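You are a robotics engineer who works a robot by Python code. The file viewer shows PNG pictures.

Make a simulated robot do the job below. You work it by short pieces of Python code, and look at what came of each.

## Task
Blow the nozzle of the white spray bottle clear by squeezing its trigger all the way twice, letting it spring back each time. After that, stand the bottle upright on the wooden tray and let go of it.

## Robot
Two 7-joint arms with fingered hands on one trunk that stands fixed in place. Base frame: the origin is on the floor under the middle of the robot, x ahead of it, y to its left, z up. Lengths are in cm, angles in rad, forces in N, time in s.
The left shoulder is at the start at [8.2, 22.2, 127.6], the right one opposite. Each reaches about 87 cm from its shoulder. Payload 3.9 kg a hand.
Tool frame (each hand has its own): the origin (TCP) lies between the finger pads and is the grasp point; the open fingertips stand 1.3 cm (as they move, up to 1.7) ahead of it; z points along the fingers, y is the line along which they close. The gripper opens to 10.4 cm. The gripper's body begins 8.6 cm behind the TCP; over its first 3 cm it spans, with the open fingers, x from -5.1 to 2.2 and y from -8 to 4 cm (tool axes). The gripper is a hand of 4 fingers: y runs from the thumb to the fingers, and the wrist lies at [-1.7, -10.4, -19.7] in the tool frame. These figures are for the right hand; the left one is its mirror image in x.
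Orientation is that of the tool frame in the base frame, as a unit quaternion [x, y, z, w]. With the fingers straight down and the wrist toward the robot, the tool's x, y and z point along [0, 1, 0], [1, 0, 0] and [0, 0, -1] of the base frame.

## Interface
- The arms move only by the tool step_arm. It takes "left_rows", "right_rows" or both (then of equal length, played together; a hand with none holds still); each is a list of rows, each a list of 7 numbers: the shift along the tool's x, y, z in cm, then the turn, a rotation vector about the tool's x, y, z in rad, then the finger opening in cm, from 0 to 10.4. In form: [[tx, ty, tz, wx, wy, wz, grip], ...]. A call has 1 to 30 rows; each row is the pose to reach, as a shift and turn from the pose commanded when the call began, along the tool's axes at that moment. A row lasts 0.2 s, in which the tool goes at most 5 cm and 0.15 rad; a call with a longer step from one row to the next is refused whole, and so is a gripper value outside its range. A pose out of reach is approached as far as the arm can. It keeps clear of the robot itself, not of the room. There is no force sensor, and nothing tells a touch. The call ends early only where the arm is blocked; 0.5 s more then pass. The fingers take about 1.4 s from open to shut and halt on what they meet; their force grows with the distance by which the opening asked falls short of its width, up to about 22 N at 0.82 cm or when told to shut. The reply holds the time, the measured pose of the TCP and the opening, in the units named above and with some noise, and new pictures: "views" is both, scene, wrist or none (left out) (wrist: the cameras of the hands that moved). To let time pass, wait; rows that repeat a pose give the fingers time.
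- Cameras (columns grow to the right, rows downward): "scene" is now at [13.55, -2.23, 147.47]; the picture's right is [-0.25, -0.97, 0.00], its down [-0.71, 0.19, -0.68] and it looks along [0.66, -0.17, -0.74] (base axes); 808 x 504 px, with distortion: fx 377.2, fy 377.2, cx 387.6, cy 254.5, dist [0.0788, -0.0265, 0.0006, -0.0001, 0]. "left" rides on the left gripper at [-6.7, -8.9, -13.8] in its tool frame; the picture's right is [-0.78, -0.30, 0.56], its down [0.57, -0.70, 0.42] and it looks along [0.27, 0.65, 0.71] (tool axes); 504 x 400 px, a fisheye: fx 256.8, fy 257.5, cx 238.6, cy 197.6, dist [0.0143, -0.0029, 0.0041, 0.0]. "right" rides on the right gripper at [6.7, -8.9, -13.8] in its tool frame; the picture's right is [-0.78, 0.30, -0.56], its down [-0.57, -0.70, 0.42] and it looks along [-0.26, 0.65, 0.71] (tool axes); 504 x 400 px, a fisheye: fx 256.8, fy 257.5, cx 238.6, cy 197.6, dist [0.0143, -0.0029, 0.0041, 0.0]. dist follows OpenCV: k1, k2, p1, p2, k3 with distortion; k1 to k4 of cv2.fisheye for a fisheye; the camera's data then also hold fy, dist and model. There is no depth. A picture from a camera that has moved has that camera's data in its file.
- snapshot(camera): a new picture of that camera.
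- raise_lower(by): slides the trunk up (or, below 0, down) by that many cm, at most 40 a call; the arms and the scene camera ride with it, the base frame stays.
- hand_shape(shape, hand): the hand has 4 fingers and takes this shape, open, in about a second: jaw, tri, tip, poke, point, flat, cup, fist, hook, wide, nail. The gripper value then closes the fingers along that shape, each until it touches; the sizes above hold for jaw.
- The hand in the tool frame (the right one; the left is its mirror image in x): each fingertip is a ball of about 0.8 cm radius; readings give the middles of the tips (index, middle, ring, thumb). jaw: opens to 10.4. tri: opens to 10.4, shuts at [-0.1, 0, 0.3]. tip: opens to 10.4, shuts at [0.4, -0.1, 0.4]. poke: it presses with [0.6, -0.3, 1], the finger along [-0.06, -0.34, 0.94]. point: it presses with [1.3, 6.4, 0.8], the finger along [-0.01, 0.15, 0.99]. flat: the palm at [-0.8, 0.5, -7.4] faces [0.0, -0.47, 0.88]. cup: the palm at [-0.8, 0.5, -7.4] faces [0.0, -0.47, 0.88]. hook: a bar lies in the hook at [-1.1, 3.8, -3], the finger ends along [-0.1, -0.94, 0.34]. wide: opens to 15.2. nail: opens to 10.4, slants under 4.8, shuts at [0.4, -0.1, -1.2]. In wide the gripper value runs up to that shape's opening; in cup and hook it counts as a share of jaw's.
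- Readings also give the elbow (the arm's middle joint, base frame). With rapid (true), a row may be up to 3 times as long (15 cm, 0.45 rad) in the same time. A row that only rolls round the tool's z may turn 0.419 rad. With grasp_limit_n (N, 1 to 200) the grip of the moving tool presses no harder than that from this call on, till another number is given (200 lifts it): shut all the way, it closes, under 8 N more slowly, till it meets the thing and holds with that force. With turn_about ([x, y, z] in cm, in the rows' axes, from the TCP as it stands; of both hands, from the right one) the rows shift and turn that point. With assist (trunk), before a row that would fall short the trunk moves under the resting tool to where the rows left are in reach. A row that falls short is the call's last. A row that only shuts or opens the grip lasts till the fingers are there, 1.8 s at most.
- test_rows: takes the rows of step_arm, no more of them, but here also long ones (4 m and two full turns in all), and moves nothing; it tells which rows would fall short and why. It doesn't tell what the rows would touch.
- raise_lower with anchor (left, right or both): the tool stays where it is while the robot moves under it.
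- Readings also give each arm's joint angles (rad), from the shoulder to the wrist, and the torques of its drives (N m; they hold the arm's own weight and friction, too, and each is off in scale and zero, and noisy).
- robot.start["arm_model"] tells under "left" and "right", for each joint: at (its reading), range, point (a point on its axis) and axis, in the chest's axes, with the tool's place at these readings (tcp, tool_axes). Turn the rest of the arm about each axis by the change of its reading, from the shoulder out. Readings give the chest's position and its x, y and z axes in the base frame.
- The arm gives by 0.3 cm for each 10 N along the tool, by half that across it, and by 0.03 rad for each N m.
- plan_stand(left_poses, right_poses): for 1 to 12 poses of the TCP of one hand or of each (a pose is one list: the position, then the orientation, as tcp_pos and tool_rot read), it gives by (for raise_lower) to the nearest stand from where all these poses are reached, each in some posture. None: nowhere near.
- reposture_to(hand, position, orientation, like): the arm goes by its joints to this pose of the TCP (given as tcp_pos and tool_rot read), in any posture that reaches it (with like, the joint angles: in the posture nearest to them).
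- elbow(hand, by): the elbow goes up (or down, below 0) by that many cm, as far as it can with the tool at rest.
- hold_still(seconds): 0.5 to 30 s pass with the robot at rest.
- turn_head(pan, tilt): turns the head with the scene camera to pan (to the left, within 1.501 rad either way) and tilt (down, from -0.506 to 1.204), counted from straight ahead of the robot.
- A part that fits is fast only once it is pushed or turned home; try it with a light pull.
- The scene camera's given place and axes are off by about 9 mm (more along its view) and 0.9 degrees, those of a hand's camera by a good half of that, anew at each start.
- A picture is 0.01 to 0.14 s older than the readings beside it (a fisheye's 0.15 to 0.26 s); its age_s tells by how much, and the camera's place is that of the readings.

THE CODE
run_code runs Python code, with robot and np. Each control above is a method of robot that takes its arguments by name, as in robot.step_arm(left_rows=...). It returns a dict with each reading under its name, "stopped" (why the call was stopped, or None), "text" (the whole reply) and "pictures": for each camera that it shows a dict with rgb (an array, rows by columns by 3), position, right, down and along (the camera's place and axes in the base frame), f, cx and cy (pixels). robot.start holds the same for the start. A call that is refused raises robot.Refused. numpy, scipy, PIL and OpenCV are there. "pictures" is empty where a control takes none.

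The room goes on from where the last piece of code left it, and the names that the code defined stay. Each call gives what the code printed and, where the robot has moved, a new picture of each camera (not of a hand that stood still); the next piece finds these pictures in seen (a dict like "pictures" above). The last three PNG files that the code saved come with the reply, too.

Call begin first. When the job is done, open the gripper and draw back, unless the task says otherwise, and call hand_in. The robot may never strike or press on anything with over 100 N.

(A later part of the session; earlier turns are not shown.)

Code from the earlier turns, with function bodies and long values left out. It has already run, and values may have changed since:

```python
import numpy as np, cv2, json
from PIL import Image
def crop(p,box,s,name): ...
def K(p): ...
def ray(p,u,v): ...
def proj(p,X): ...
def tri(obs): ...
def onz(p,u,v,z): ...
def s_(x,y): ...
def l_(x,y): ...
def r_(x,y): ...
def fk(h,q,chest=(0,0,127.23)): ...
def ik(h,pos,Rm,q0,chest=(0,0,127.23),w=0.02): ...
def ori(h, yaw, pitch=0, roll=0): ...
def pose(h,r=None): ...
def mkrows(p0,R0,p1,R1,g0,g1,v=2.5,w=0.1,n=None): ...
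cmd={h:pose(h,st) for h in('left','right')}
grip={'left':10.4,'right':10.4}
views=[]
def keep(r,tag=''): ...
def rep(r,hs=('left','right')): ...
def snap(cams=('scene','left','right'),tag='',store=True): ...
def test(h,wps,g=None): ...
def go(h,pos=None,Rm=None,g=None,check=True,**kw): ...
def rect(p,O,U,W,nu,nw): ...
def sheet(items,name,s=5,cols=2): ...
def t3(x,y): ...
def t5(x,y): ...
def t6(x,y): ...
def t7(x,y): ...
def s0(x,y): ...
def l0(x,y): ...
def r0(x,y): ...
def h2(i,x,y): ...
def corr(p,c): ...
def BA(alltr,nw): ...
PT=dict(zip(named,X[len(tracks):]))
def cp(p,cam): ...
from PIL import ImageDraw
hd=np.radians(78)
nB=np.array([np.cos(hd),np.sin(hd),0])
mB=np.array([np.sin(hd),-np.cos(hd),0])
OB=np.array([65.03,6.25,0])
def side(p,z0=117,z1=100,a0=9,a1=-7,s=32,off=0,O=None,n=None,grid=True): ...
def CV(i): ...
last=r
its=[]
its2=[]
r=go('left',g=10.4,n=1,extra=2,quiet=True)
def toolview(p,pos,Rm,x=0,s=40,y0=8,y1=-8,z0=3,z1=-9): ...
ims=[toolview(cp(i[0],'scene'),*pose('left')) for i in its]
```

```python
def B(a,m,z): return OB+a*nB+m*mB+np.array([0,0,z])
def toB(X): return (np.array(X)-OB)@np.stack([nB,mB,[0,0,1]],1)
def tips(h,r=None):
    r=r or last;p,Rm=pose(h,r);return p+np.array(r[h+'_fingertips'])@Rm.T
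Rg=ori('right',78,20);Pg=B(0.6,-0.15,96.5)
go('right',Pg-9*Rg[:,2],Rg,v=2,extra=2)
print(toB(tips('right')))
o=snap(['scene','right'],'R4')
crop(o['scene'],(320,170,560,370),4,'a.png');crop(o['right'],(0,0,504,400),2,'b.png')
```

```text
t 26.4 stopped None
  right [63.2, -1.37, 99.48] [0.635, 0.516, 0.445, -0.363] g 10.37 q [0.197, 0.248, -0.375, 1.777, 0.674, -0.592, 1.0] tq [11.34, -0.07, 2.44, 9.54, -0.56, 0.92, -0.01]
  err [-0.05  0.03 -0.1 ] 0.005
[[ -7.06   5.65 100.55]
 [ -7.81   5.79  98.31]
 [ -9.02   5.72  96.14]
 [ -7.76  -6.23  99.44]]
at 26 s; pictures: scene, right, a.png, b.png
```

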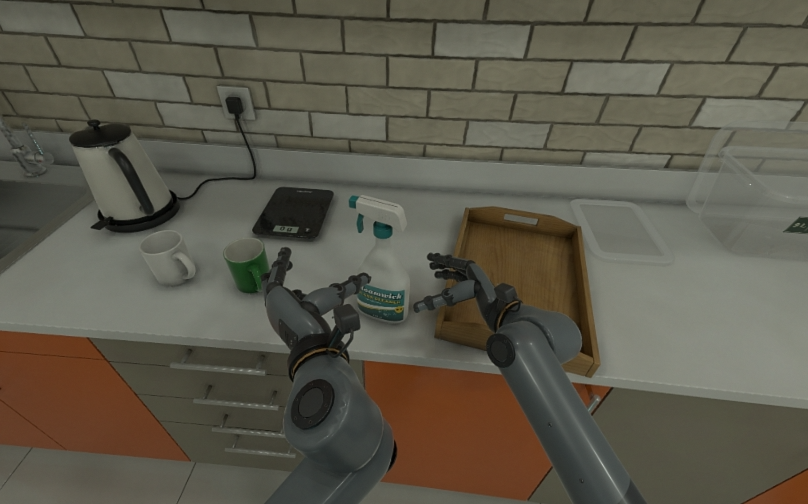

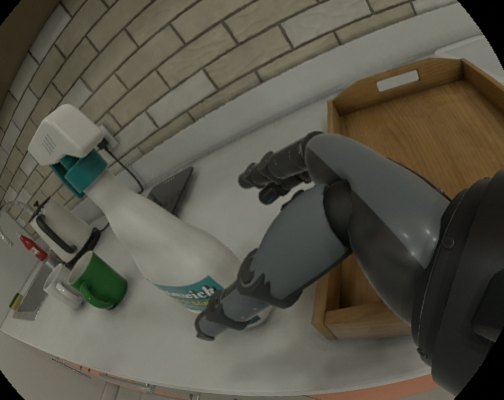

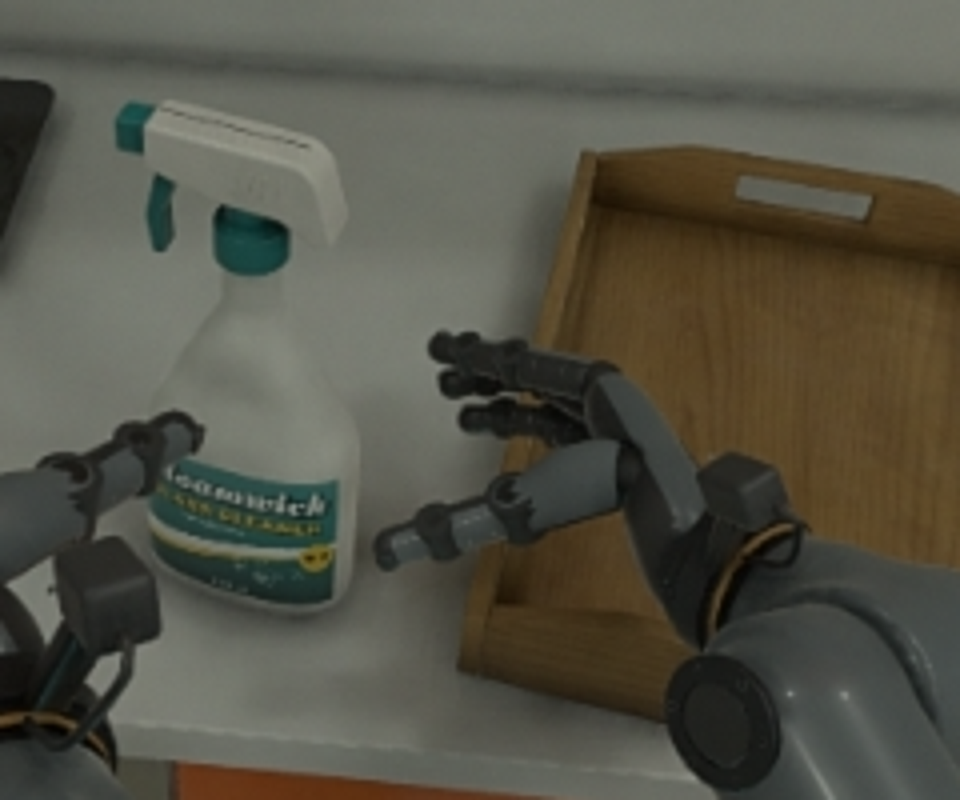

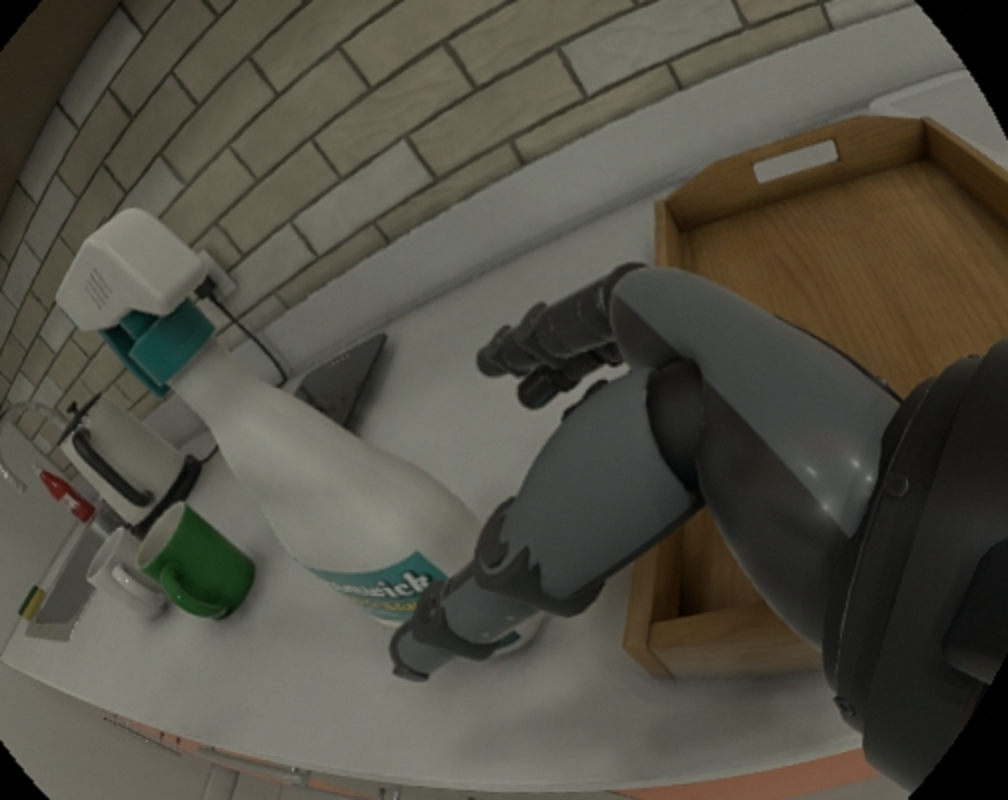

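```python
Pg=B(0.3,-0.15,96.6)
o0=snap(['scene','left'],store=False)
go('right',Pg-3*Rg[:,2],Rg,v=1.2,extra=1)
o1=snap(['scene','left'],store=False)
go('right',Pg,Rg,v=0.6,extra=2)
print(toB(tips('right')))
o=snap(['scene','left','right'],'R5')
def teal(p,box):
    x0,y0,x1,y1=box;im=p['rgb'][y0:y1,x0:x1].astype(float)
    w=np.clip((im[...,1]+im[...,2])/2-im[...,0]-12,0,None)
    yy,xx=np.mgrid[y0:y1,x0:x1];return np.array([(w*xx).sum(),(w*yy).sum()])/w.sum()
for k in (o0,o1,o): print(teal(k['scene'],(340,190,362,212)),teal(k['left'],(320,240,350,266)))
crop(o['scene'],(320,170,560,370),4,'a.png');crop(o['right'],(0,0,504,400),2,'b.png');crop(o['left'],(0,0,504,400),2,'c.png')
```

```text
t 27.9 stopped None
  right [64.22, 3.98, 97.72] [0.635, 0.516, 0.445, -0.363] g 10.37 q [0.278, 0.19, -0.494, 1.628, 0.518, -0.48, 1.14] tq [12.31, -1.78, 2.26, 10.2, -0.62, 1.01, -0.15]
  err [-0.14  0.16  0.09] 0.005
t 29.5 stopped None
  right [64.86, 6.66, 96.63] [0.635, 0.516, 0.445, -0.363] g 10.37 q [0.333, 0.183, -0.578, 1.531, 0.414, -0.398, 1.278] tq [13.05, -1.94, 2.29, 9.74, -0.66, 0.96, -0.03]
  err [-0.09  0.09  0.03] 0.005
[[ 1.13  5.61 97.7 ]
 [ 0.39  5.75 95.46]
 [-0.82  5.68 93.29]
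 [ 0.44 -6.27 96.59]]
[352.63 200.29] [335.89 255.19]
[352.71 200.2 ] [335.73 254.98]
[352.79 200.15] [335.51 255.15]
at 30 s; pictures: scene, right, a.png, b.png, c.png
```

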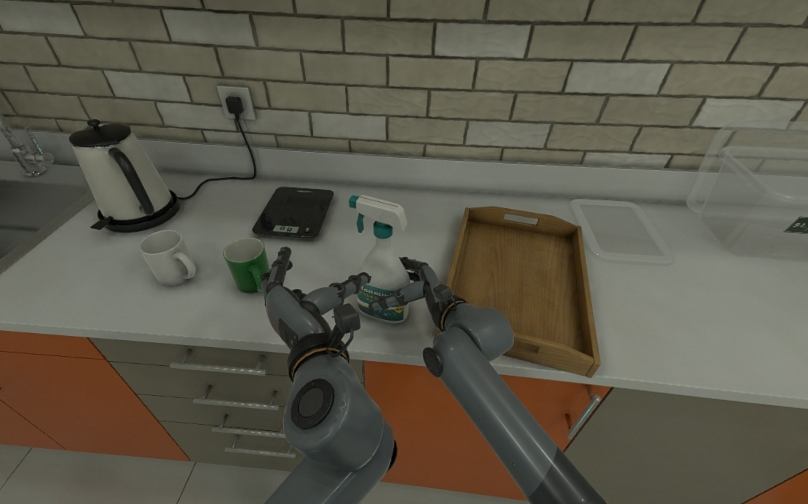

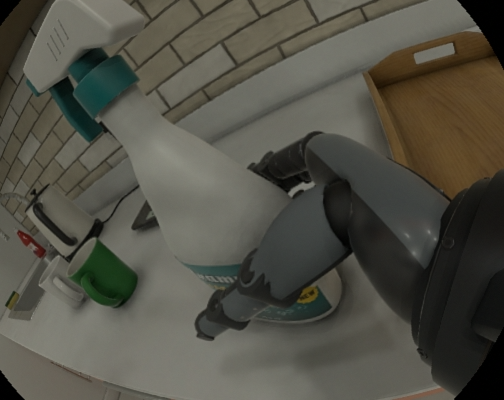

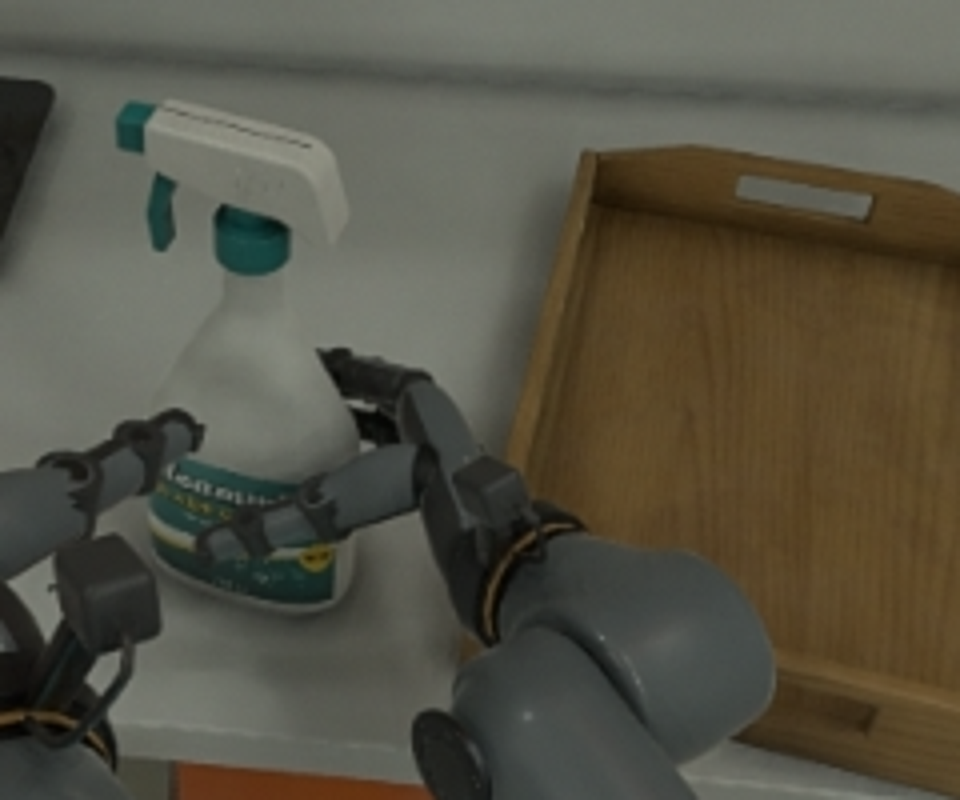

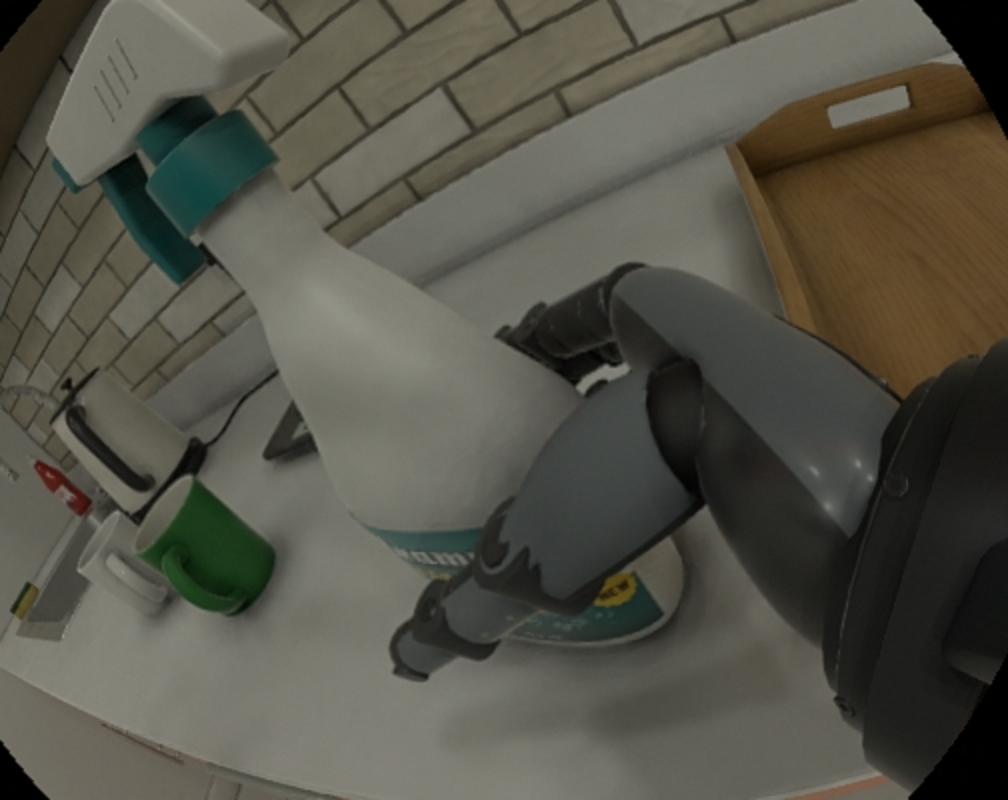

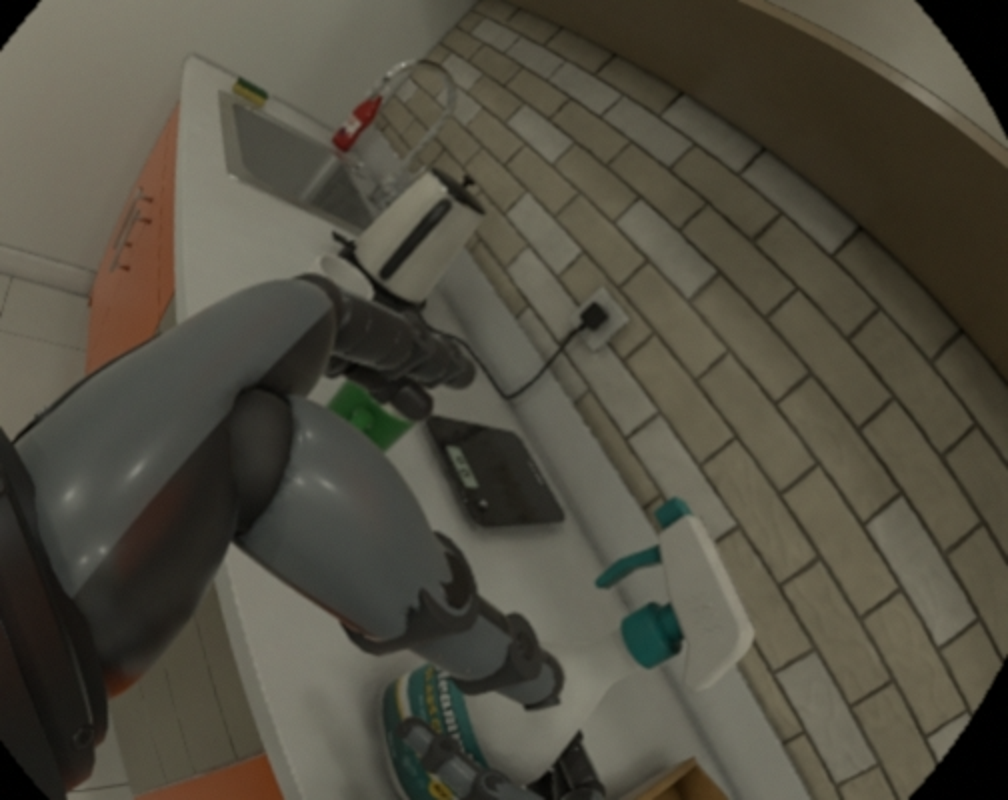

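```python
for g,n in ((7.2,5),(6.4,3),(5.8,2),(5.2,2),(4.4,2)):
    r=go('right',g=g,n=n,extra=1,quiet=True)
    k=snap(['scene','left'],store=False)
    print(g,r['right_grip_width'],r['right_fingertips'],teal(k['scene'],(340,190,362,212)),teal(k['left'],(320,240,350,266)))
print(toB(tips('right')));rep(r)
o=snap(['scene','left','right'],'G',store=False);oG=o
crop(o['scene'],(320,170,560,370),4,'a.png');crop(o['right'],(0,0,504,400),2,'b.png')
Image.fromarray(np.hstack([side(cp(o[c],c)) for c in ('left','scene')])).save('c.png')
```

```text
7.2 7.31 [[1.09, 4.39, 0.35], [-1.12, 4.42, 0.41], [-3.27, 4.46, 0.0], [-0.02, -4.38, 0.29]] [352.73 200.18] [335.47 255.1 ]
6.4 6.54 [[1.0, 4.03, 0.37], [-1.12, 3.95, 0.42], [-3.29, 4.02, -0.01], [-0.01, -3.96, 0.31]] [352.75 200.17] [335.42 255.07]
5.8 5.85 [[0.99, 3.74, 0.41], [-1.03, 3.68, 0.4], [-3.23, 3.68, 0.04], [0.0, -3.81, 0.33]] [352.69 200.19] [335.43 254.94]
5.2 5.36 [[1.03, 3.6, 0.35], [-1.11, 3.59, 0.38], [-3.35, 3.49, 0.05], [0.01, -3.38, 0.33]] [352.6  200.18] [335.37 254.84]
4.4 4.89 [[0.96, 3.3, 0.32], [-1.08, 3.47, 0.39], [-3.4, 3.48, 0.02], [0.05, -3.13, 0.32]] [352.7  200.25] [335.38 255.01]
[[ 1.01  3.1  97.41]
 [ 0.38  3.27 95.47]
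 [-0.75  3.28 93.41]
 [ 0.67 -3.33 96.56]]
t 37.4 stopped None
  left [52.04, 13.95, 111.93] [0.08, 0.763, -0.067, 0.638] g 10.16 q [-0.091, 0.22, -0.696, 2.157, -1.164, -1.267, 2.587] tq [5.08, -0.53, 1.43, 7.07, -1.23, 0.57, -0.25]
  right [64.91, 6.65, 96.62] [0.635, 0.516, 0.445, -0.363] g 4.89 q [0.333, 0.185, -0.578, 1.529, 0.415, -0.396, 1.278] tq [12.54, -1.64, 1.88, 9.35, -0.53, 0.93, -0.06]
at 37 s; pictures: scene, right, a.png, b.png, c.png
```

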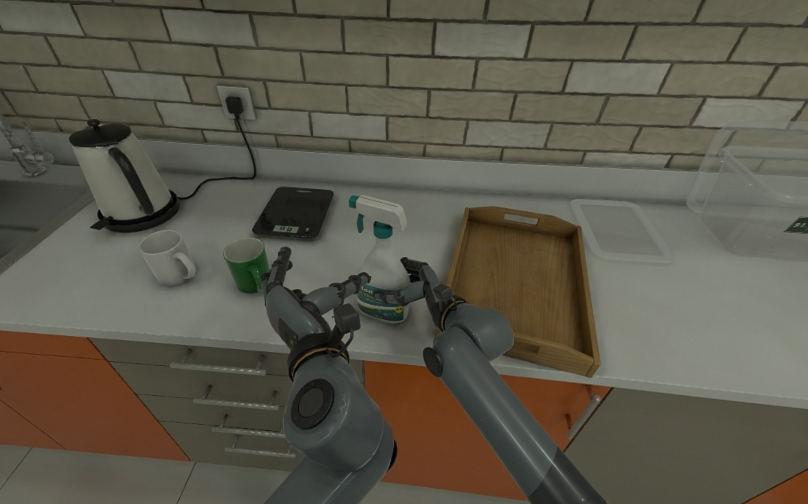

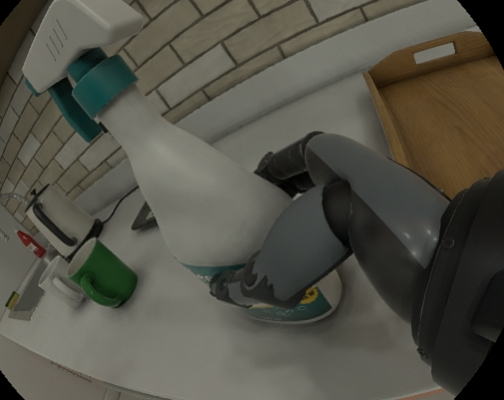

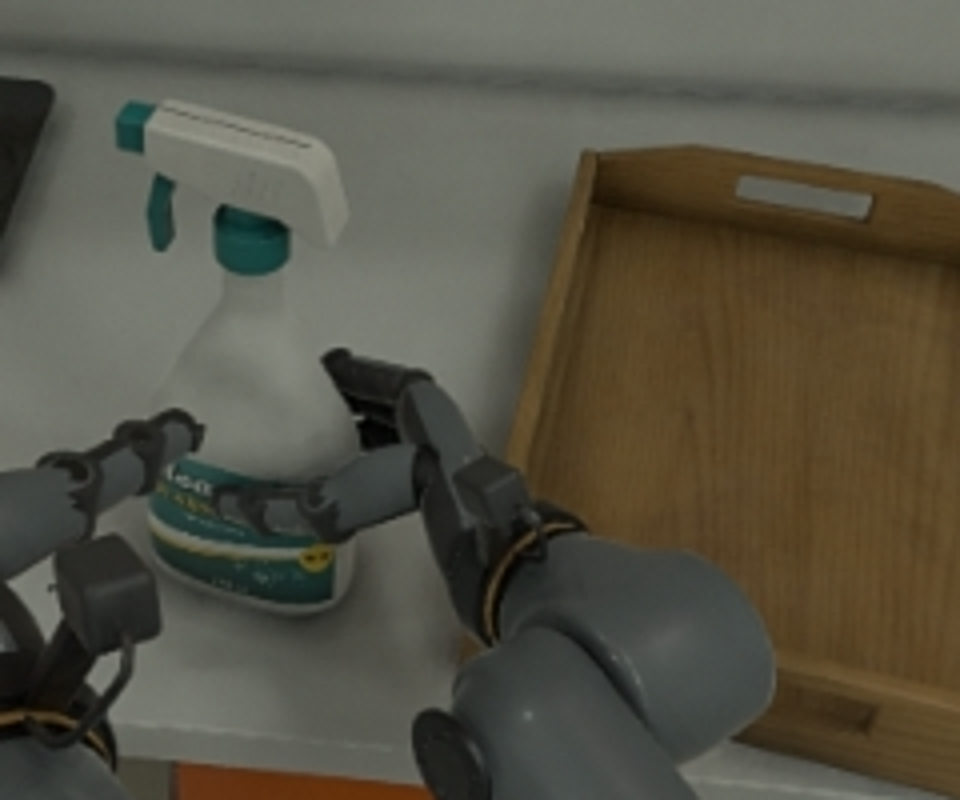

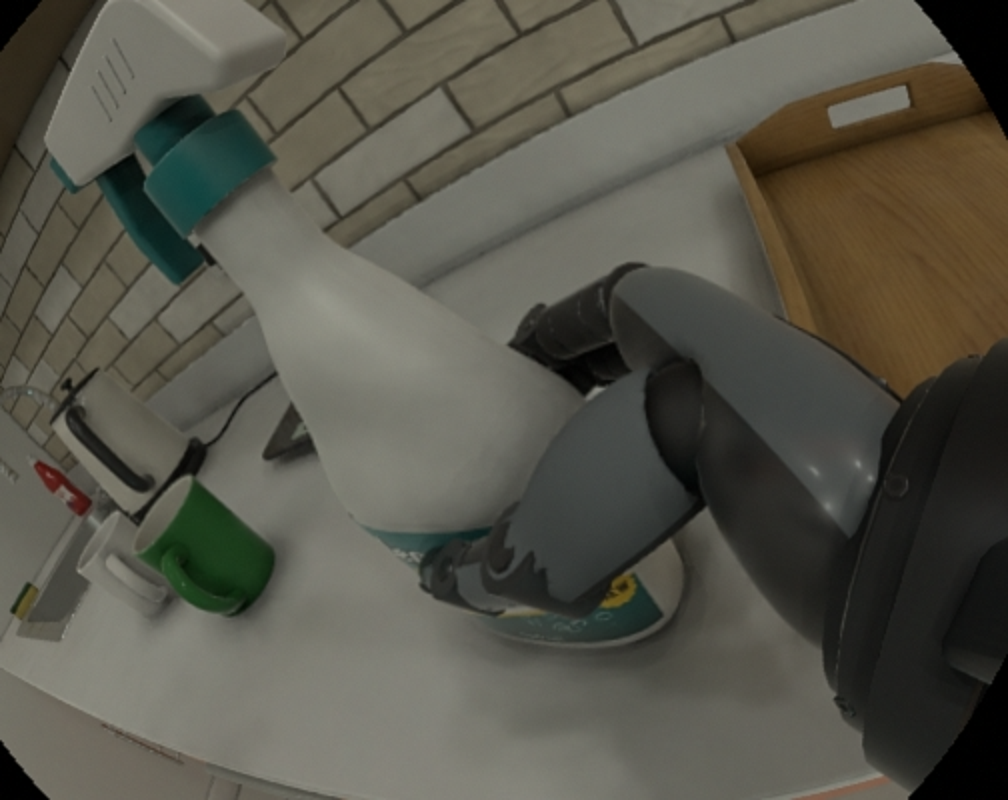

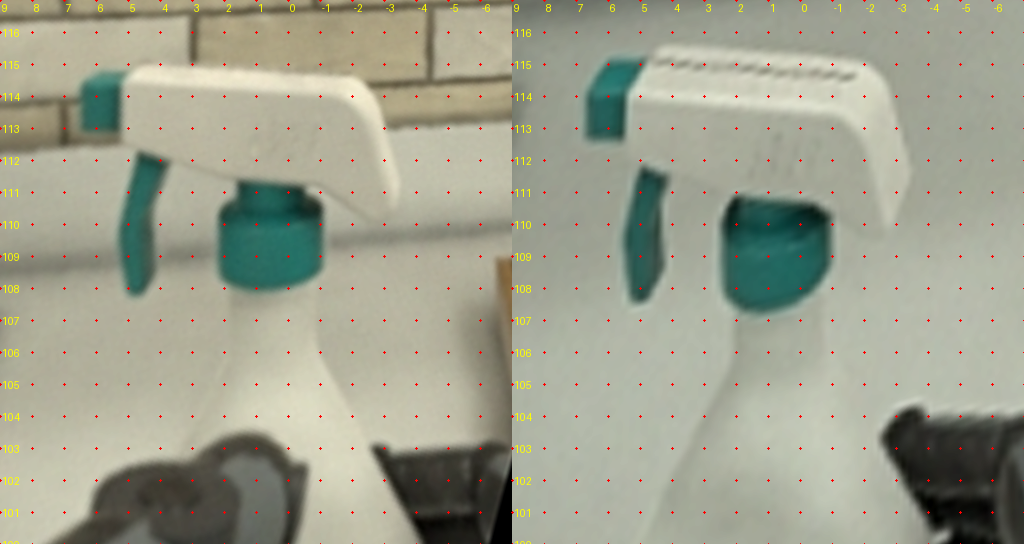

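```python
r=go('right',g=3.5,n=2,extra=2,quiet=True);print(r['right_grip_width'],r['right_fingertips'])
Rl=ori('left',-8,2,-16)
print(np.stack([nB,mB,[0,0,1]])@Rl)
# middle between the thumb centre and the line of the fingers at first touch
mid=B(5.88,-0.1,108.5)-Rl@np.array([1.1,5.18,0.38]);print('TCP',toB(mid))
Pl=mid
print('open tips',toB(Pl+np.array(last['left_fingertips'])@Rl.T))
go('left',Pl-9*Rl[:,2],Rl,v=2,w=.08,extra=1)
snap(['left'],'L6')
go('left',Pl-3.5*Rl[:,2],Rl,v=1.2,extra=2)
o=snap(['scene','left','right'],'L7')
print(toB(tips('left')))
def marks(p,cam,box,s,hs=('left',),pts=None):
    q=cp(p,cam);x0,y0,x1,y1=box
    im=Image.fromarray(np.clip(p['rgb']*1.4,0,255).astype(np.uint8)).crop(box).resize(((x1-x0)*s,(y1-y0)*s),Image.BICUBIC);d=ImageDraw.Draw(im)
    for h in hs:
        for u,v in proj(q,tips(h)):
            x,y=(u-x0+.5)*s,(v-y0+.5)*s;d.ellipse((x-3,y-3,x+3,y+3),fill=(255,0,0))
    if pts is not None:
        for u,v in proj(q,pts):
            x,y=(u-x0+.5)*s,(v-y0+.5)*s;d.ellipse((x-3,y-3,x+3,y+3),fill=(255,255,0))
    return im
key=np.array([B(5.2,-.05,110),B(4.85,-.05,107.9),B(-3.05,-.05,112.1),B(4.7,0,115.03),B(-1.8,0,114.6)])
marks(o['scene'],'scene',(310,175,460,325),6,pts=key).save('a.png')
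marks(o['left'],'left',(150,120,400,370),4,pts=key).save('b.png')
marks(o['right'],'right',(0,0,200,240),4,pts=key).save('c.png')
```

```text
4.81 [[0.96, 3.3, 0.32], [-1.08, 3.47, 0.39], [-3.27, 3.48, 0.15], [0.05, -3.13, 0.32]]
[[-0.28  0.96  0.07]
 [-0.01 -0.08  1.  ]
 [-0.96 -0.28 -0.03]]
TCP [  1.19  -0.07 111.  ]
open tips [[  7.19  -0.23 110.45]
 [  6.65  -0.12 108.26]
 [ -0.72  -5.46 108.49]
 [ -4.47   0.5  112.63]]
t 40.0 stopped None
  left [56.57, 8.59, 111.43] [-0.048, 0.718, -0.144, 0.679] g 10.16 q [0.106, 0.042, -0.724, 1.88, -1.176, -1.372, 2.929] tq [6.81, -2.48, 1.27, 6.57, -1.2, 0.65, -0.36]
  err [ 0.26 -0.09  0.12] 0.005
t 41.4 stopped None
  left [61.97, 7.75, 111.02] [-0.048, 0.719, -0.143, 0.679] g 10.16 q [0.243, -0.01, -0.637, 1.7, -1.133, -1.318, 2.955] tq [8.8, -2.8, 1.53, 7.33, -1.18, 0.58, -0.27]
  err [ 0.22 -0.17 -0.1 ] 0.006
[[  6.83  -3.47 110.51]
 [  6.3   -3.36 108.31]
 [ -1.06  -8.71 108.52]
 [ -4.84  -2.74 112.63]]
at 41 s; pictures: scene, left, a.png, b.png, c.png
```

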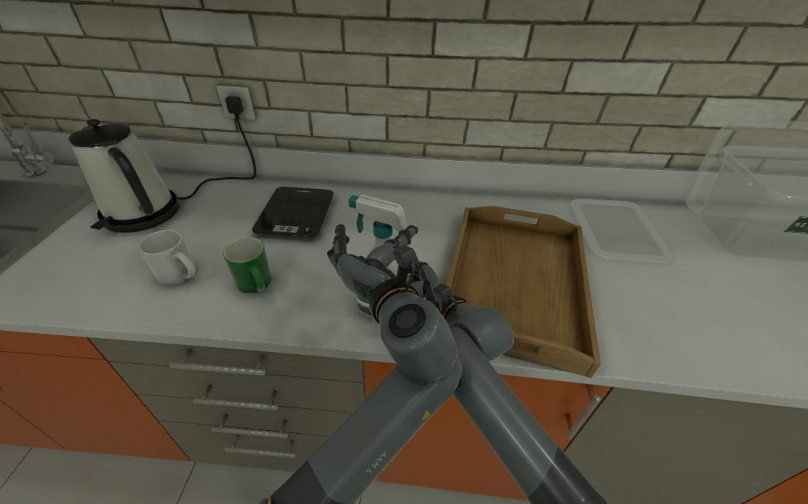

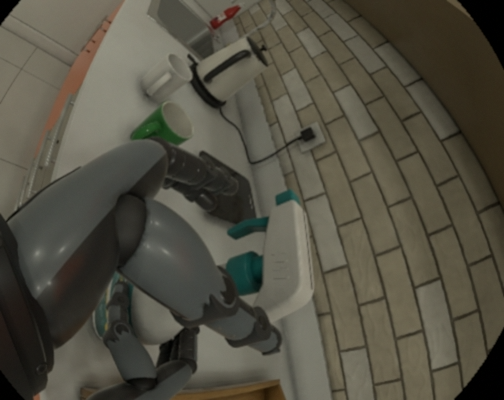

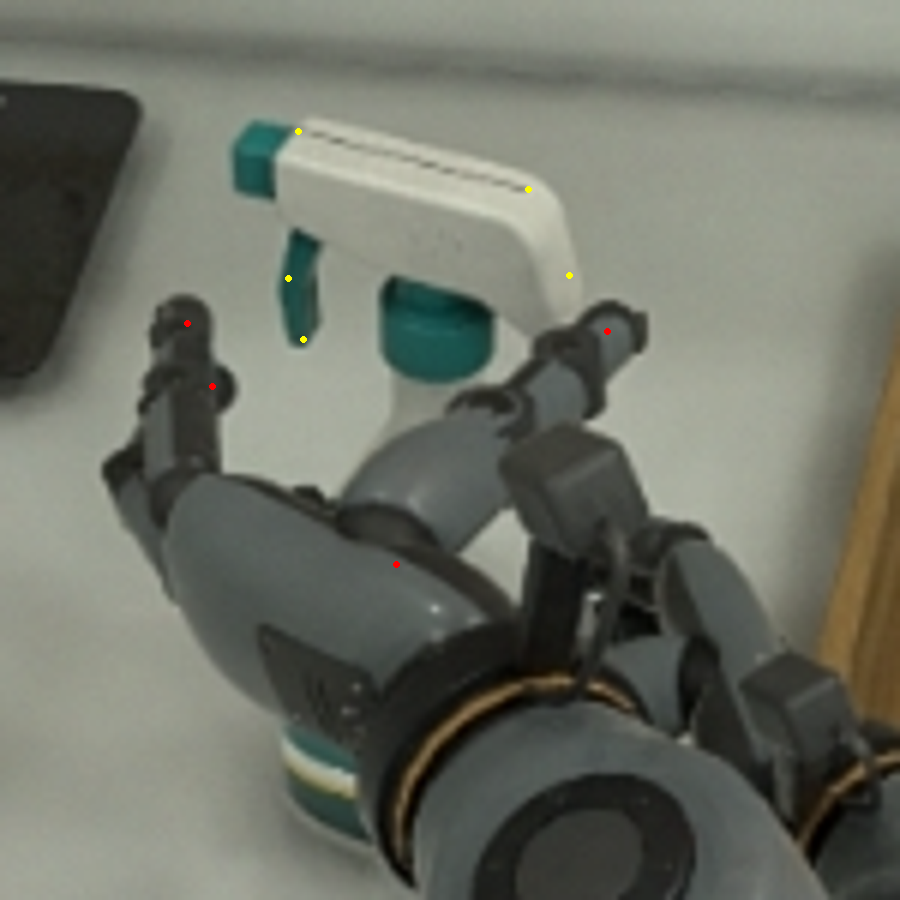

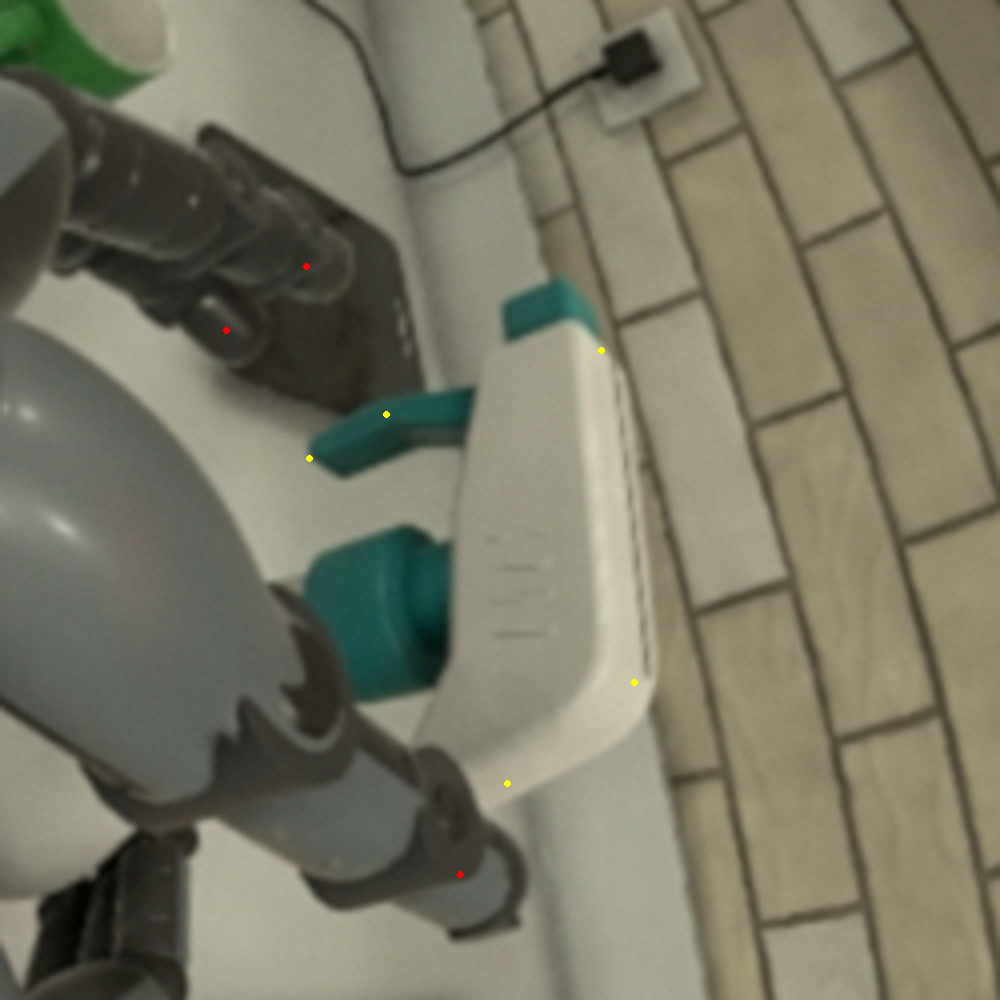

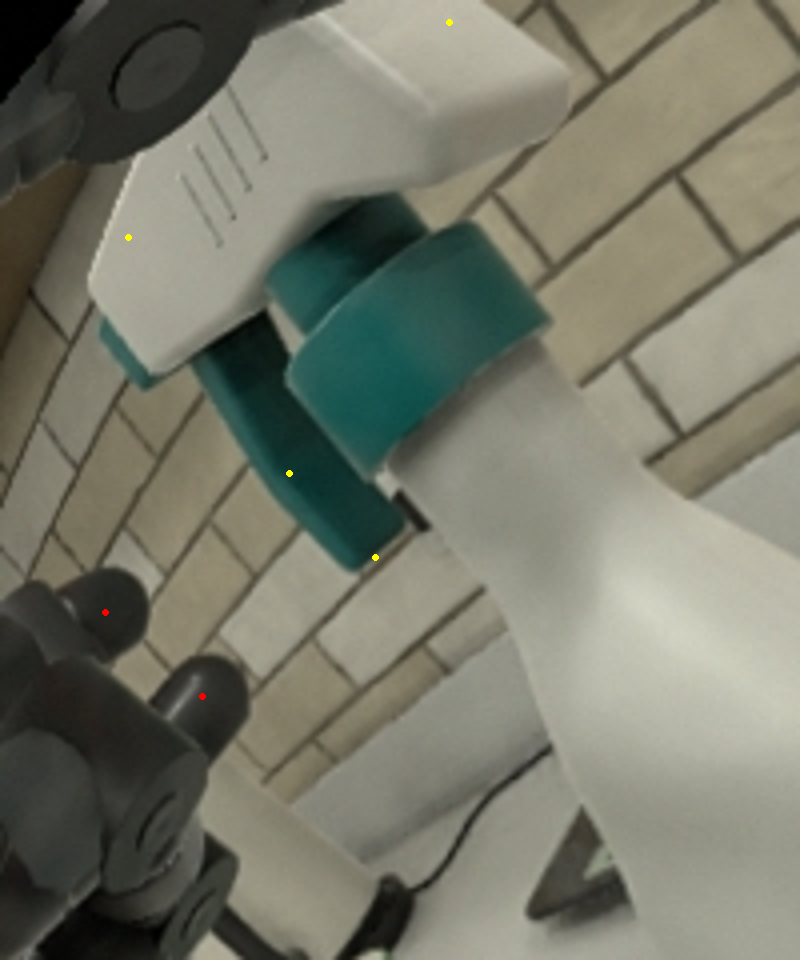

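```python
Rl=ori('left',-12,2,-14)
Pl=B(5.88,-0.1,108.75)-Rl@np.array([1.1,5.18,0.38])-0.15*Rl[:,1];print('TCP',toB(Pl))
print('open tips',toB(Pl+np.array(last['left_fingertips'])@Rl.T))
go('left',Pl-3.3*Rl[:,2],Rl,v=1,w=.03,extra=1)
go('left',Pl-1.5*Rl[:,2],Rl,v=.6,extra=1)
k=snap(['scene'],store=False);print(teal(k['scene'],(340,190,362,212)))
go('left',Pl,Rl,v=.4,extra=2)
key=np.array([B(5.2,-.05,110),B(4.85,-.05,108.1),B(-3.05,-.05,112.1),B(4.7,0,115.03),B(-1.8,0,114.6)])
shots={}
def look(tag,save=True):
    o=snap(['scene','left','right'],store=False);shots[tag]=(o,last)
    print(tag,'cmd',grip['left'],'read',last['left_grip_width'],'nozzle px',teal(o['scene'],(338,188,362,211)),'TCP',toB(pose('left')[0]),'cmdTCP',toB(cmd['left'][0]))
    print('   tips B',toB(tips('left'))[[0,1,3]].round(2).tolist(),'tool',[last['left_fingertips'][i] for i in (0,1,3)])
    if save:
        marks(o['scene'],'scene',(325,180,435,290),8,pts=key).save('a.png')
        marks(o['left'],'left',(150,120,380,370),4,pts=key).save('b.png')
        marks(o['right'],'right',(0,0,200,240),4,pts=key).save('c.png')
    return o
look('in');
```

```text
TCP [  0.97  -0.4  111.12]
open tips [[  6.98  -0.14 110.79]
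 [  6.52  -0.07 108.57]
 [ -0.46  -5.91 108.56]
 [ -4.77  -0.24 112.56]]
t 42.6 stopped None
  left [61.69, 7.95, 111.12] [-0.011, 0.721, -0.156, 0.675] g 10.16 q [0.22, 0.051, -0.651, 1.758, -1.089, -1.264, 2.918] tq [9.77, -2.48, 1.98, 6.42, -1.24, 0.5, -0.22]
  err [ 0.07 -0.02 -0.11] 0.006
t 43.6 stopped None
  left [63.66, 7.59, 111.0] [-0.011, 0.721, -0.156, 0.675] g 10.16 q [0.269, 0.033, -0.628, 1.688, -1.079, -1.246, 2.934] tq [10.08, -2.67, 1.94, 6.91, -1.24, 0.54, -0.23]
  err [ 0.28 -0.01 -0.17] 0.006
[352.42 200.25]
t 45.0 stopped None
  left [64.98, 7.12, 111.15] [-0.011, 0.721, -0.156, 0.675] g 10.16 q [0.326, 0.052, -0.635, 1.641, -1.042, -1.262, 2.96] tq [10.88, -2.75, 2.84, 6.76, -1.11, 0.58, -0.25]
  err [ 0.14 -0.17  0.03] 0.006
in cmd 10.4 read 10.16 nozzle px [352.56 199.99] TCP [  0.84  -0.23 111.15] cmdTCP [  0.97  -0.4  111.12]
   tips B [[6.85, 0.04, 110.83], [6.39, 0.1, 108.61], [-4.9, -0.08, 112.58]] tool [[-1.14, 5.91, 0.27], [1.12, 5.99, 0.42], [-0.01, -5.92, 0.11]]
at 45 s; pictures: scene, left, a.png, b.png, c.png
```

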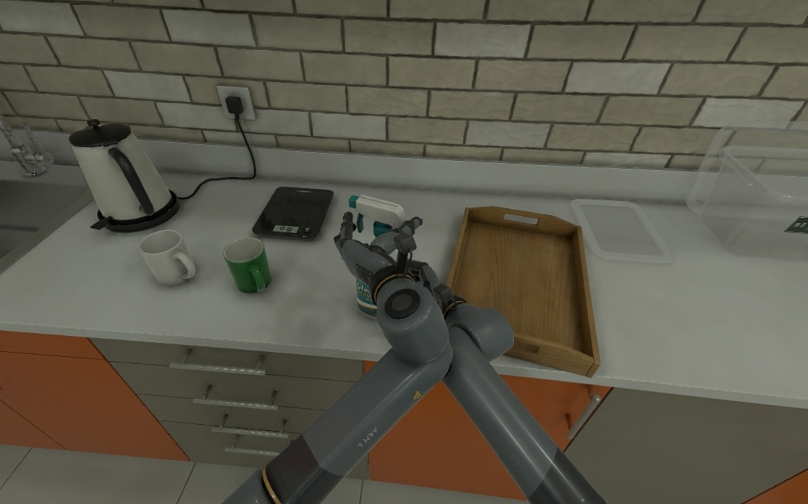

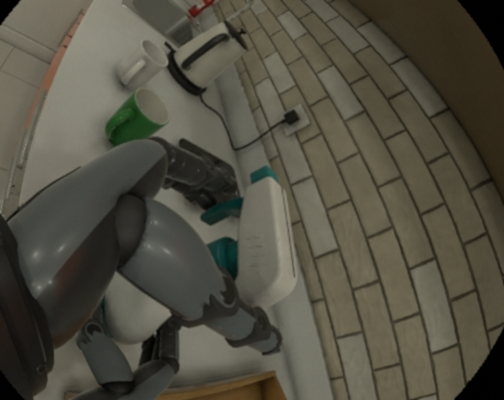

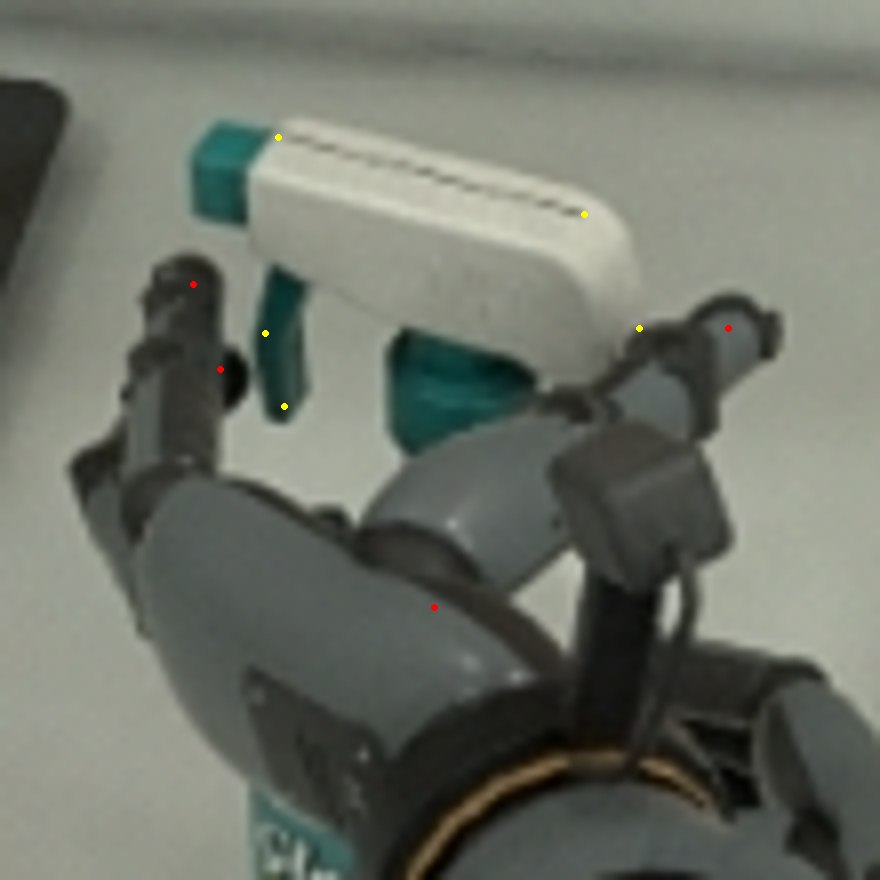

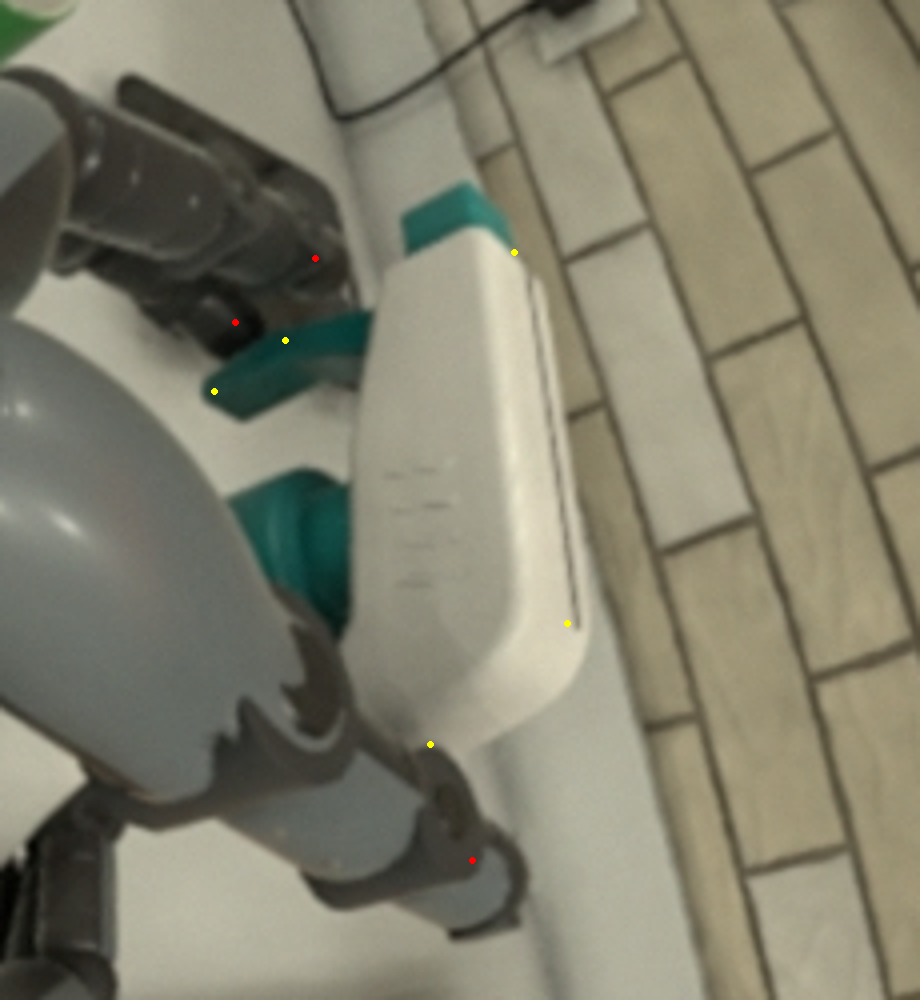

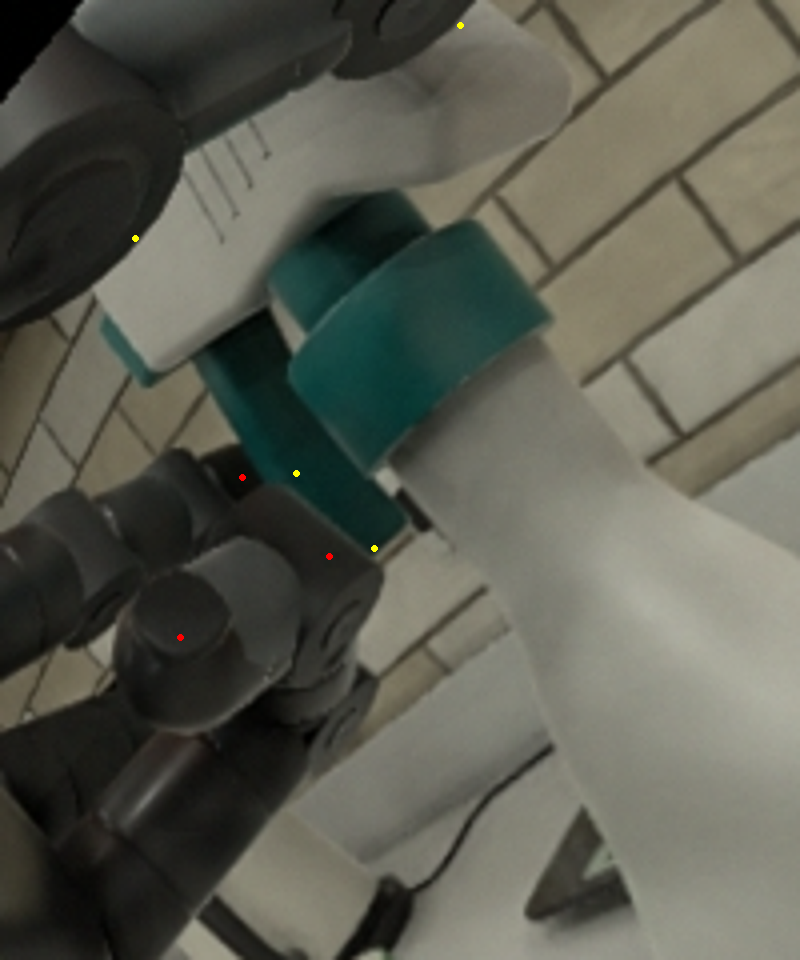

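```python
Pl0=Pl.copy()
go('left',Pl0+0.05*Rl[:,1],Rl,g=8.9,n=4,extra=2,quiet=True);look('t89',save=False)
go('left',Pl0-0.2*Rl[:,1],Rl,g=8.2,n=3,extra=2,quiet=True);look('t82');
```

```text
t89 cmd 8.9 read 9.27 nozzle px [352.02 199.87] TCP [  0.78  -0.46 111.04] cmdTCP [  1.02  -0.4  111.11]
   tips B [[5.86, 0.01, 110.87], [5.69, -0.2, 108.68], [-4.06, -0.01, 112.29]] tool [[-1.07, 4.97, 0.47], [1.1, 5.33, 0.34], [-0.07, -5.0, 0.41]]
t82 cmd 8.2 read 8.31 nozzle px [352.91 200.5 ] TCP [  0.7   -0.37 111.16] cmdTCP [  0.78  -0.4  111.17]
   tips B [[5.58, 0.1, 111.11], [5.63, -0.05, 108.79], [-3.85, -0.08, 112.12]] tool [[-1.13, 4.75, 0.47], [1.11, 5.35, 0.41], [0.14, -4.65, 0.26]]
at 49 s; pictures: scene, left, a.png, b.png, c.png
```

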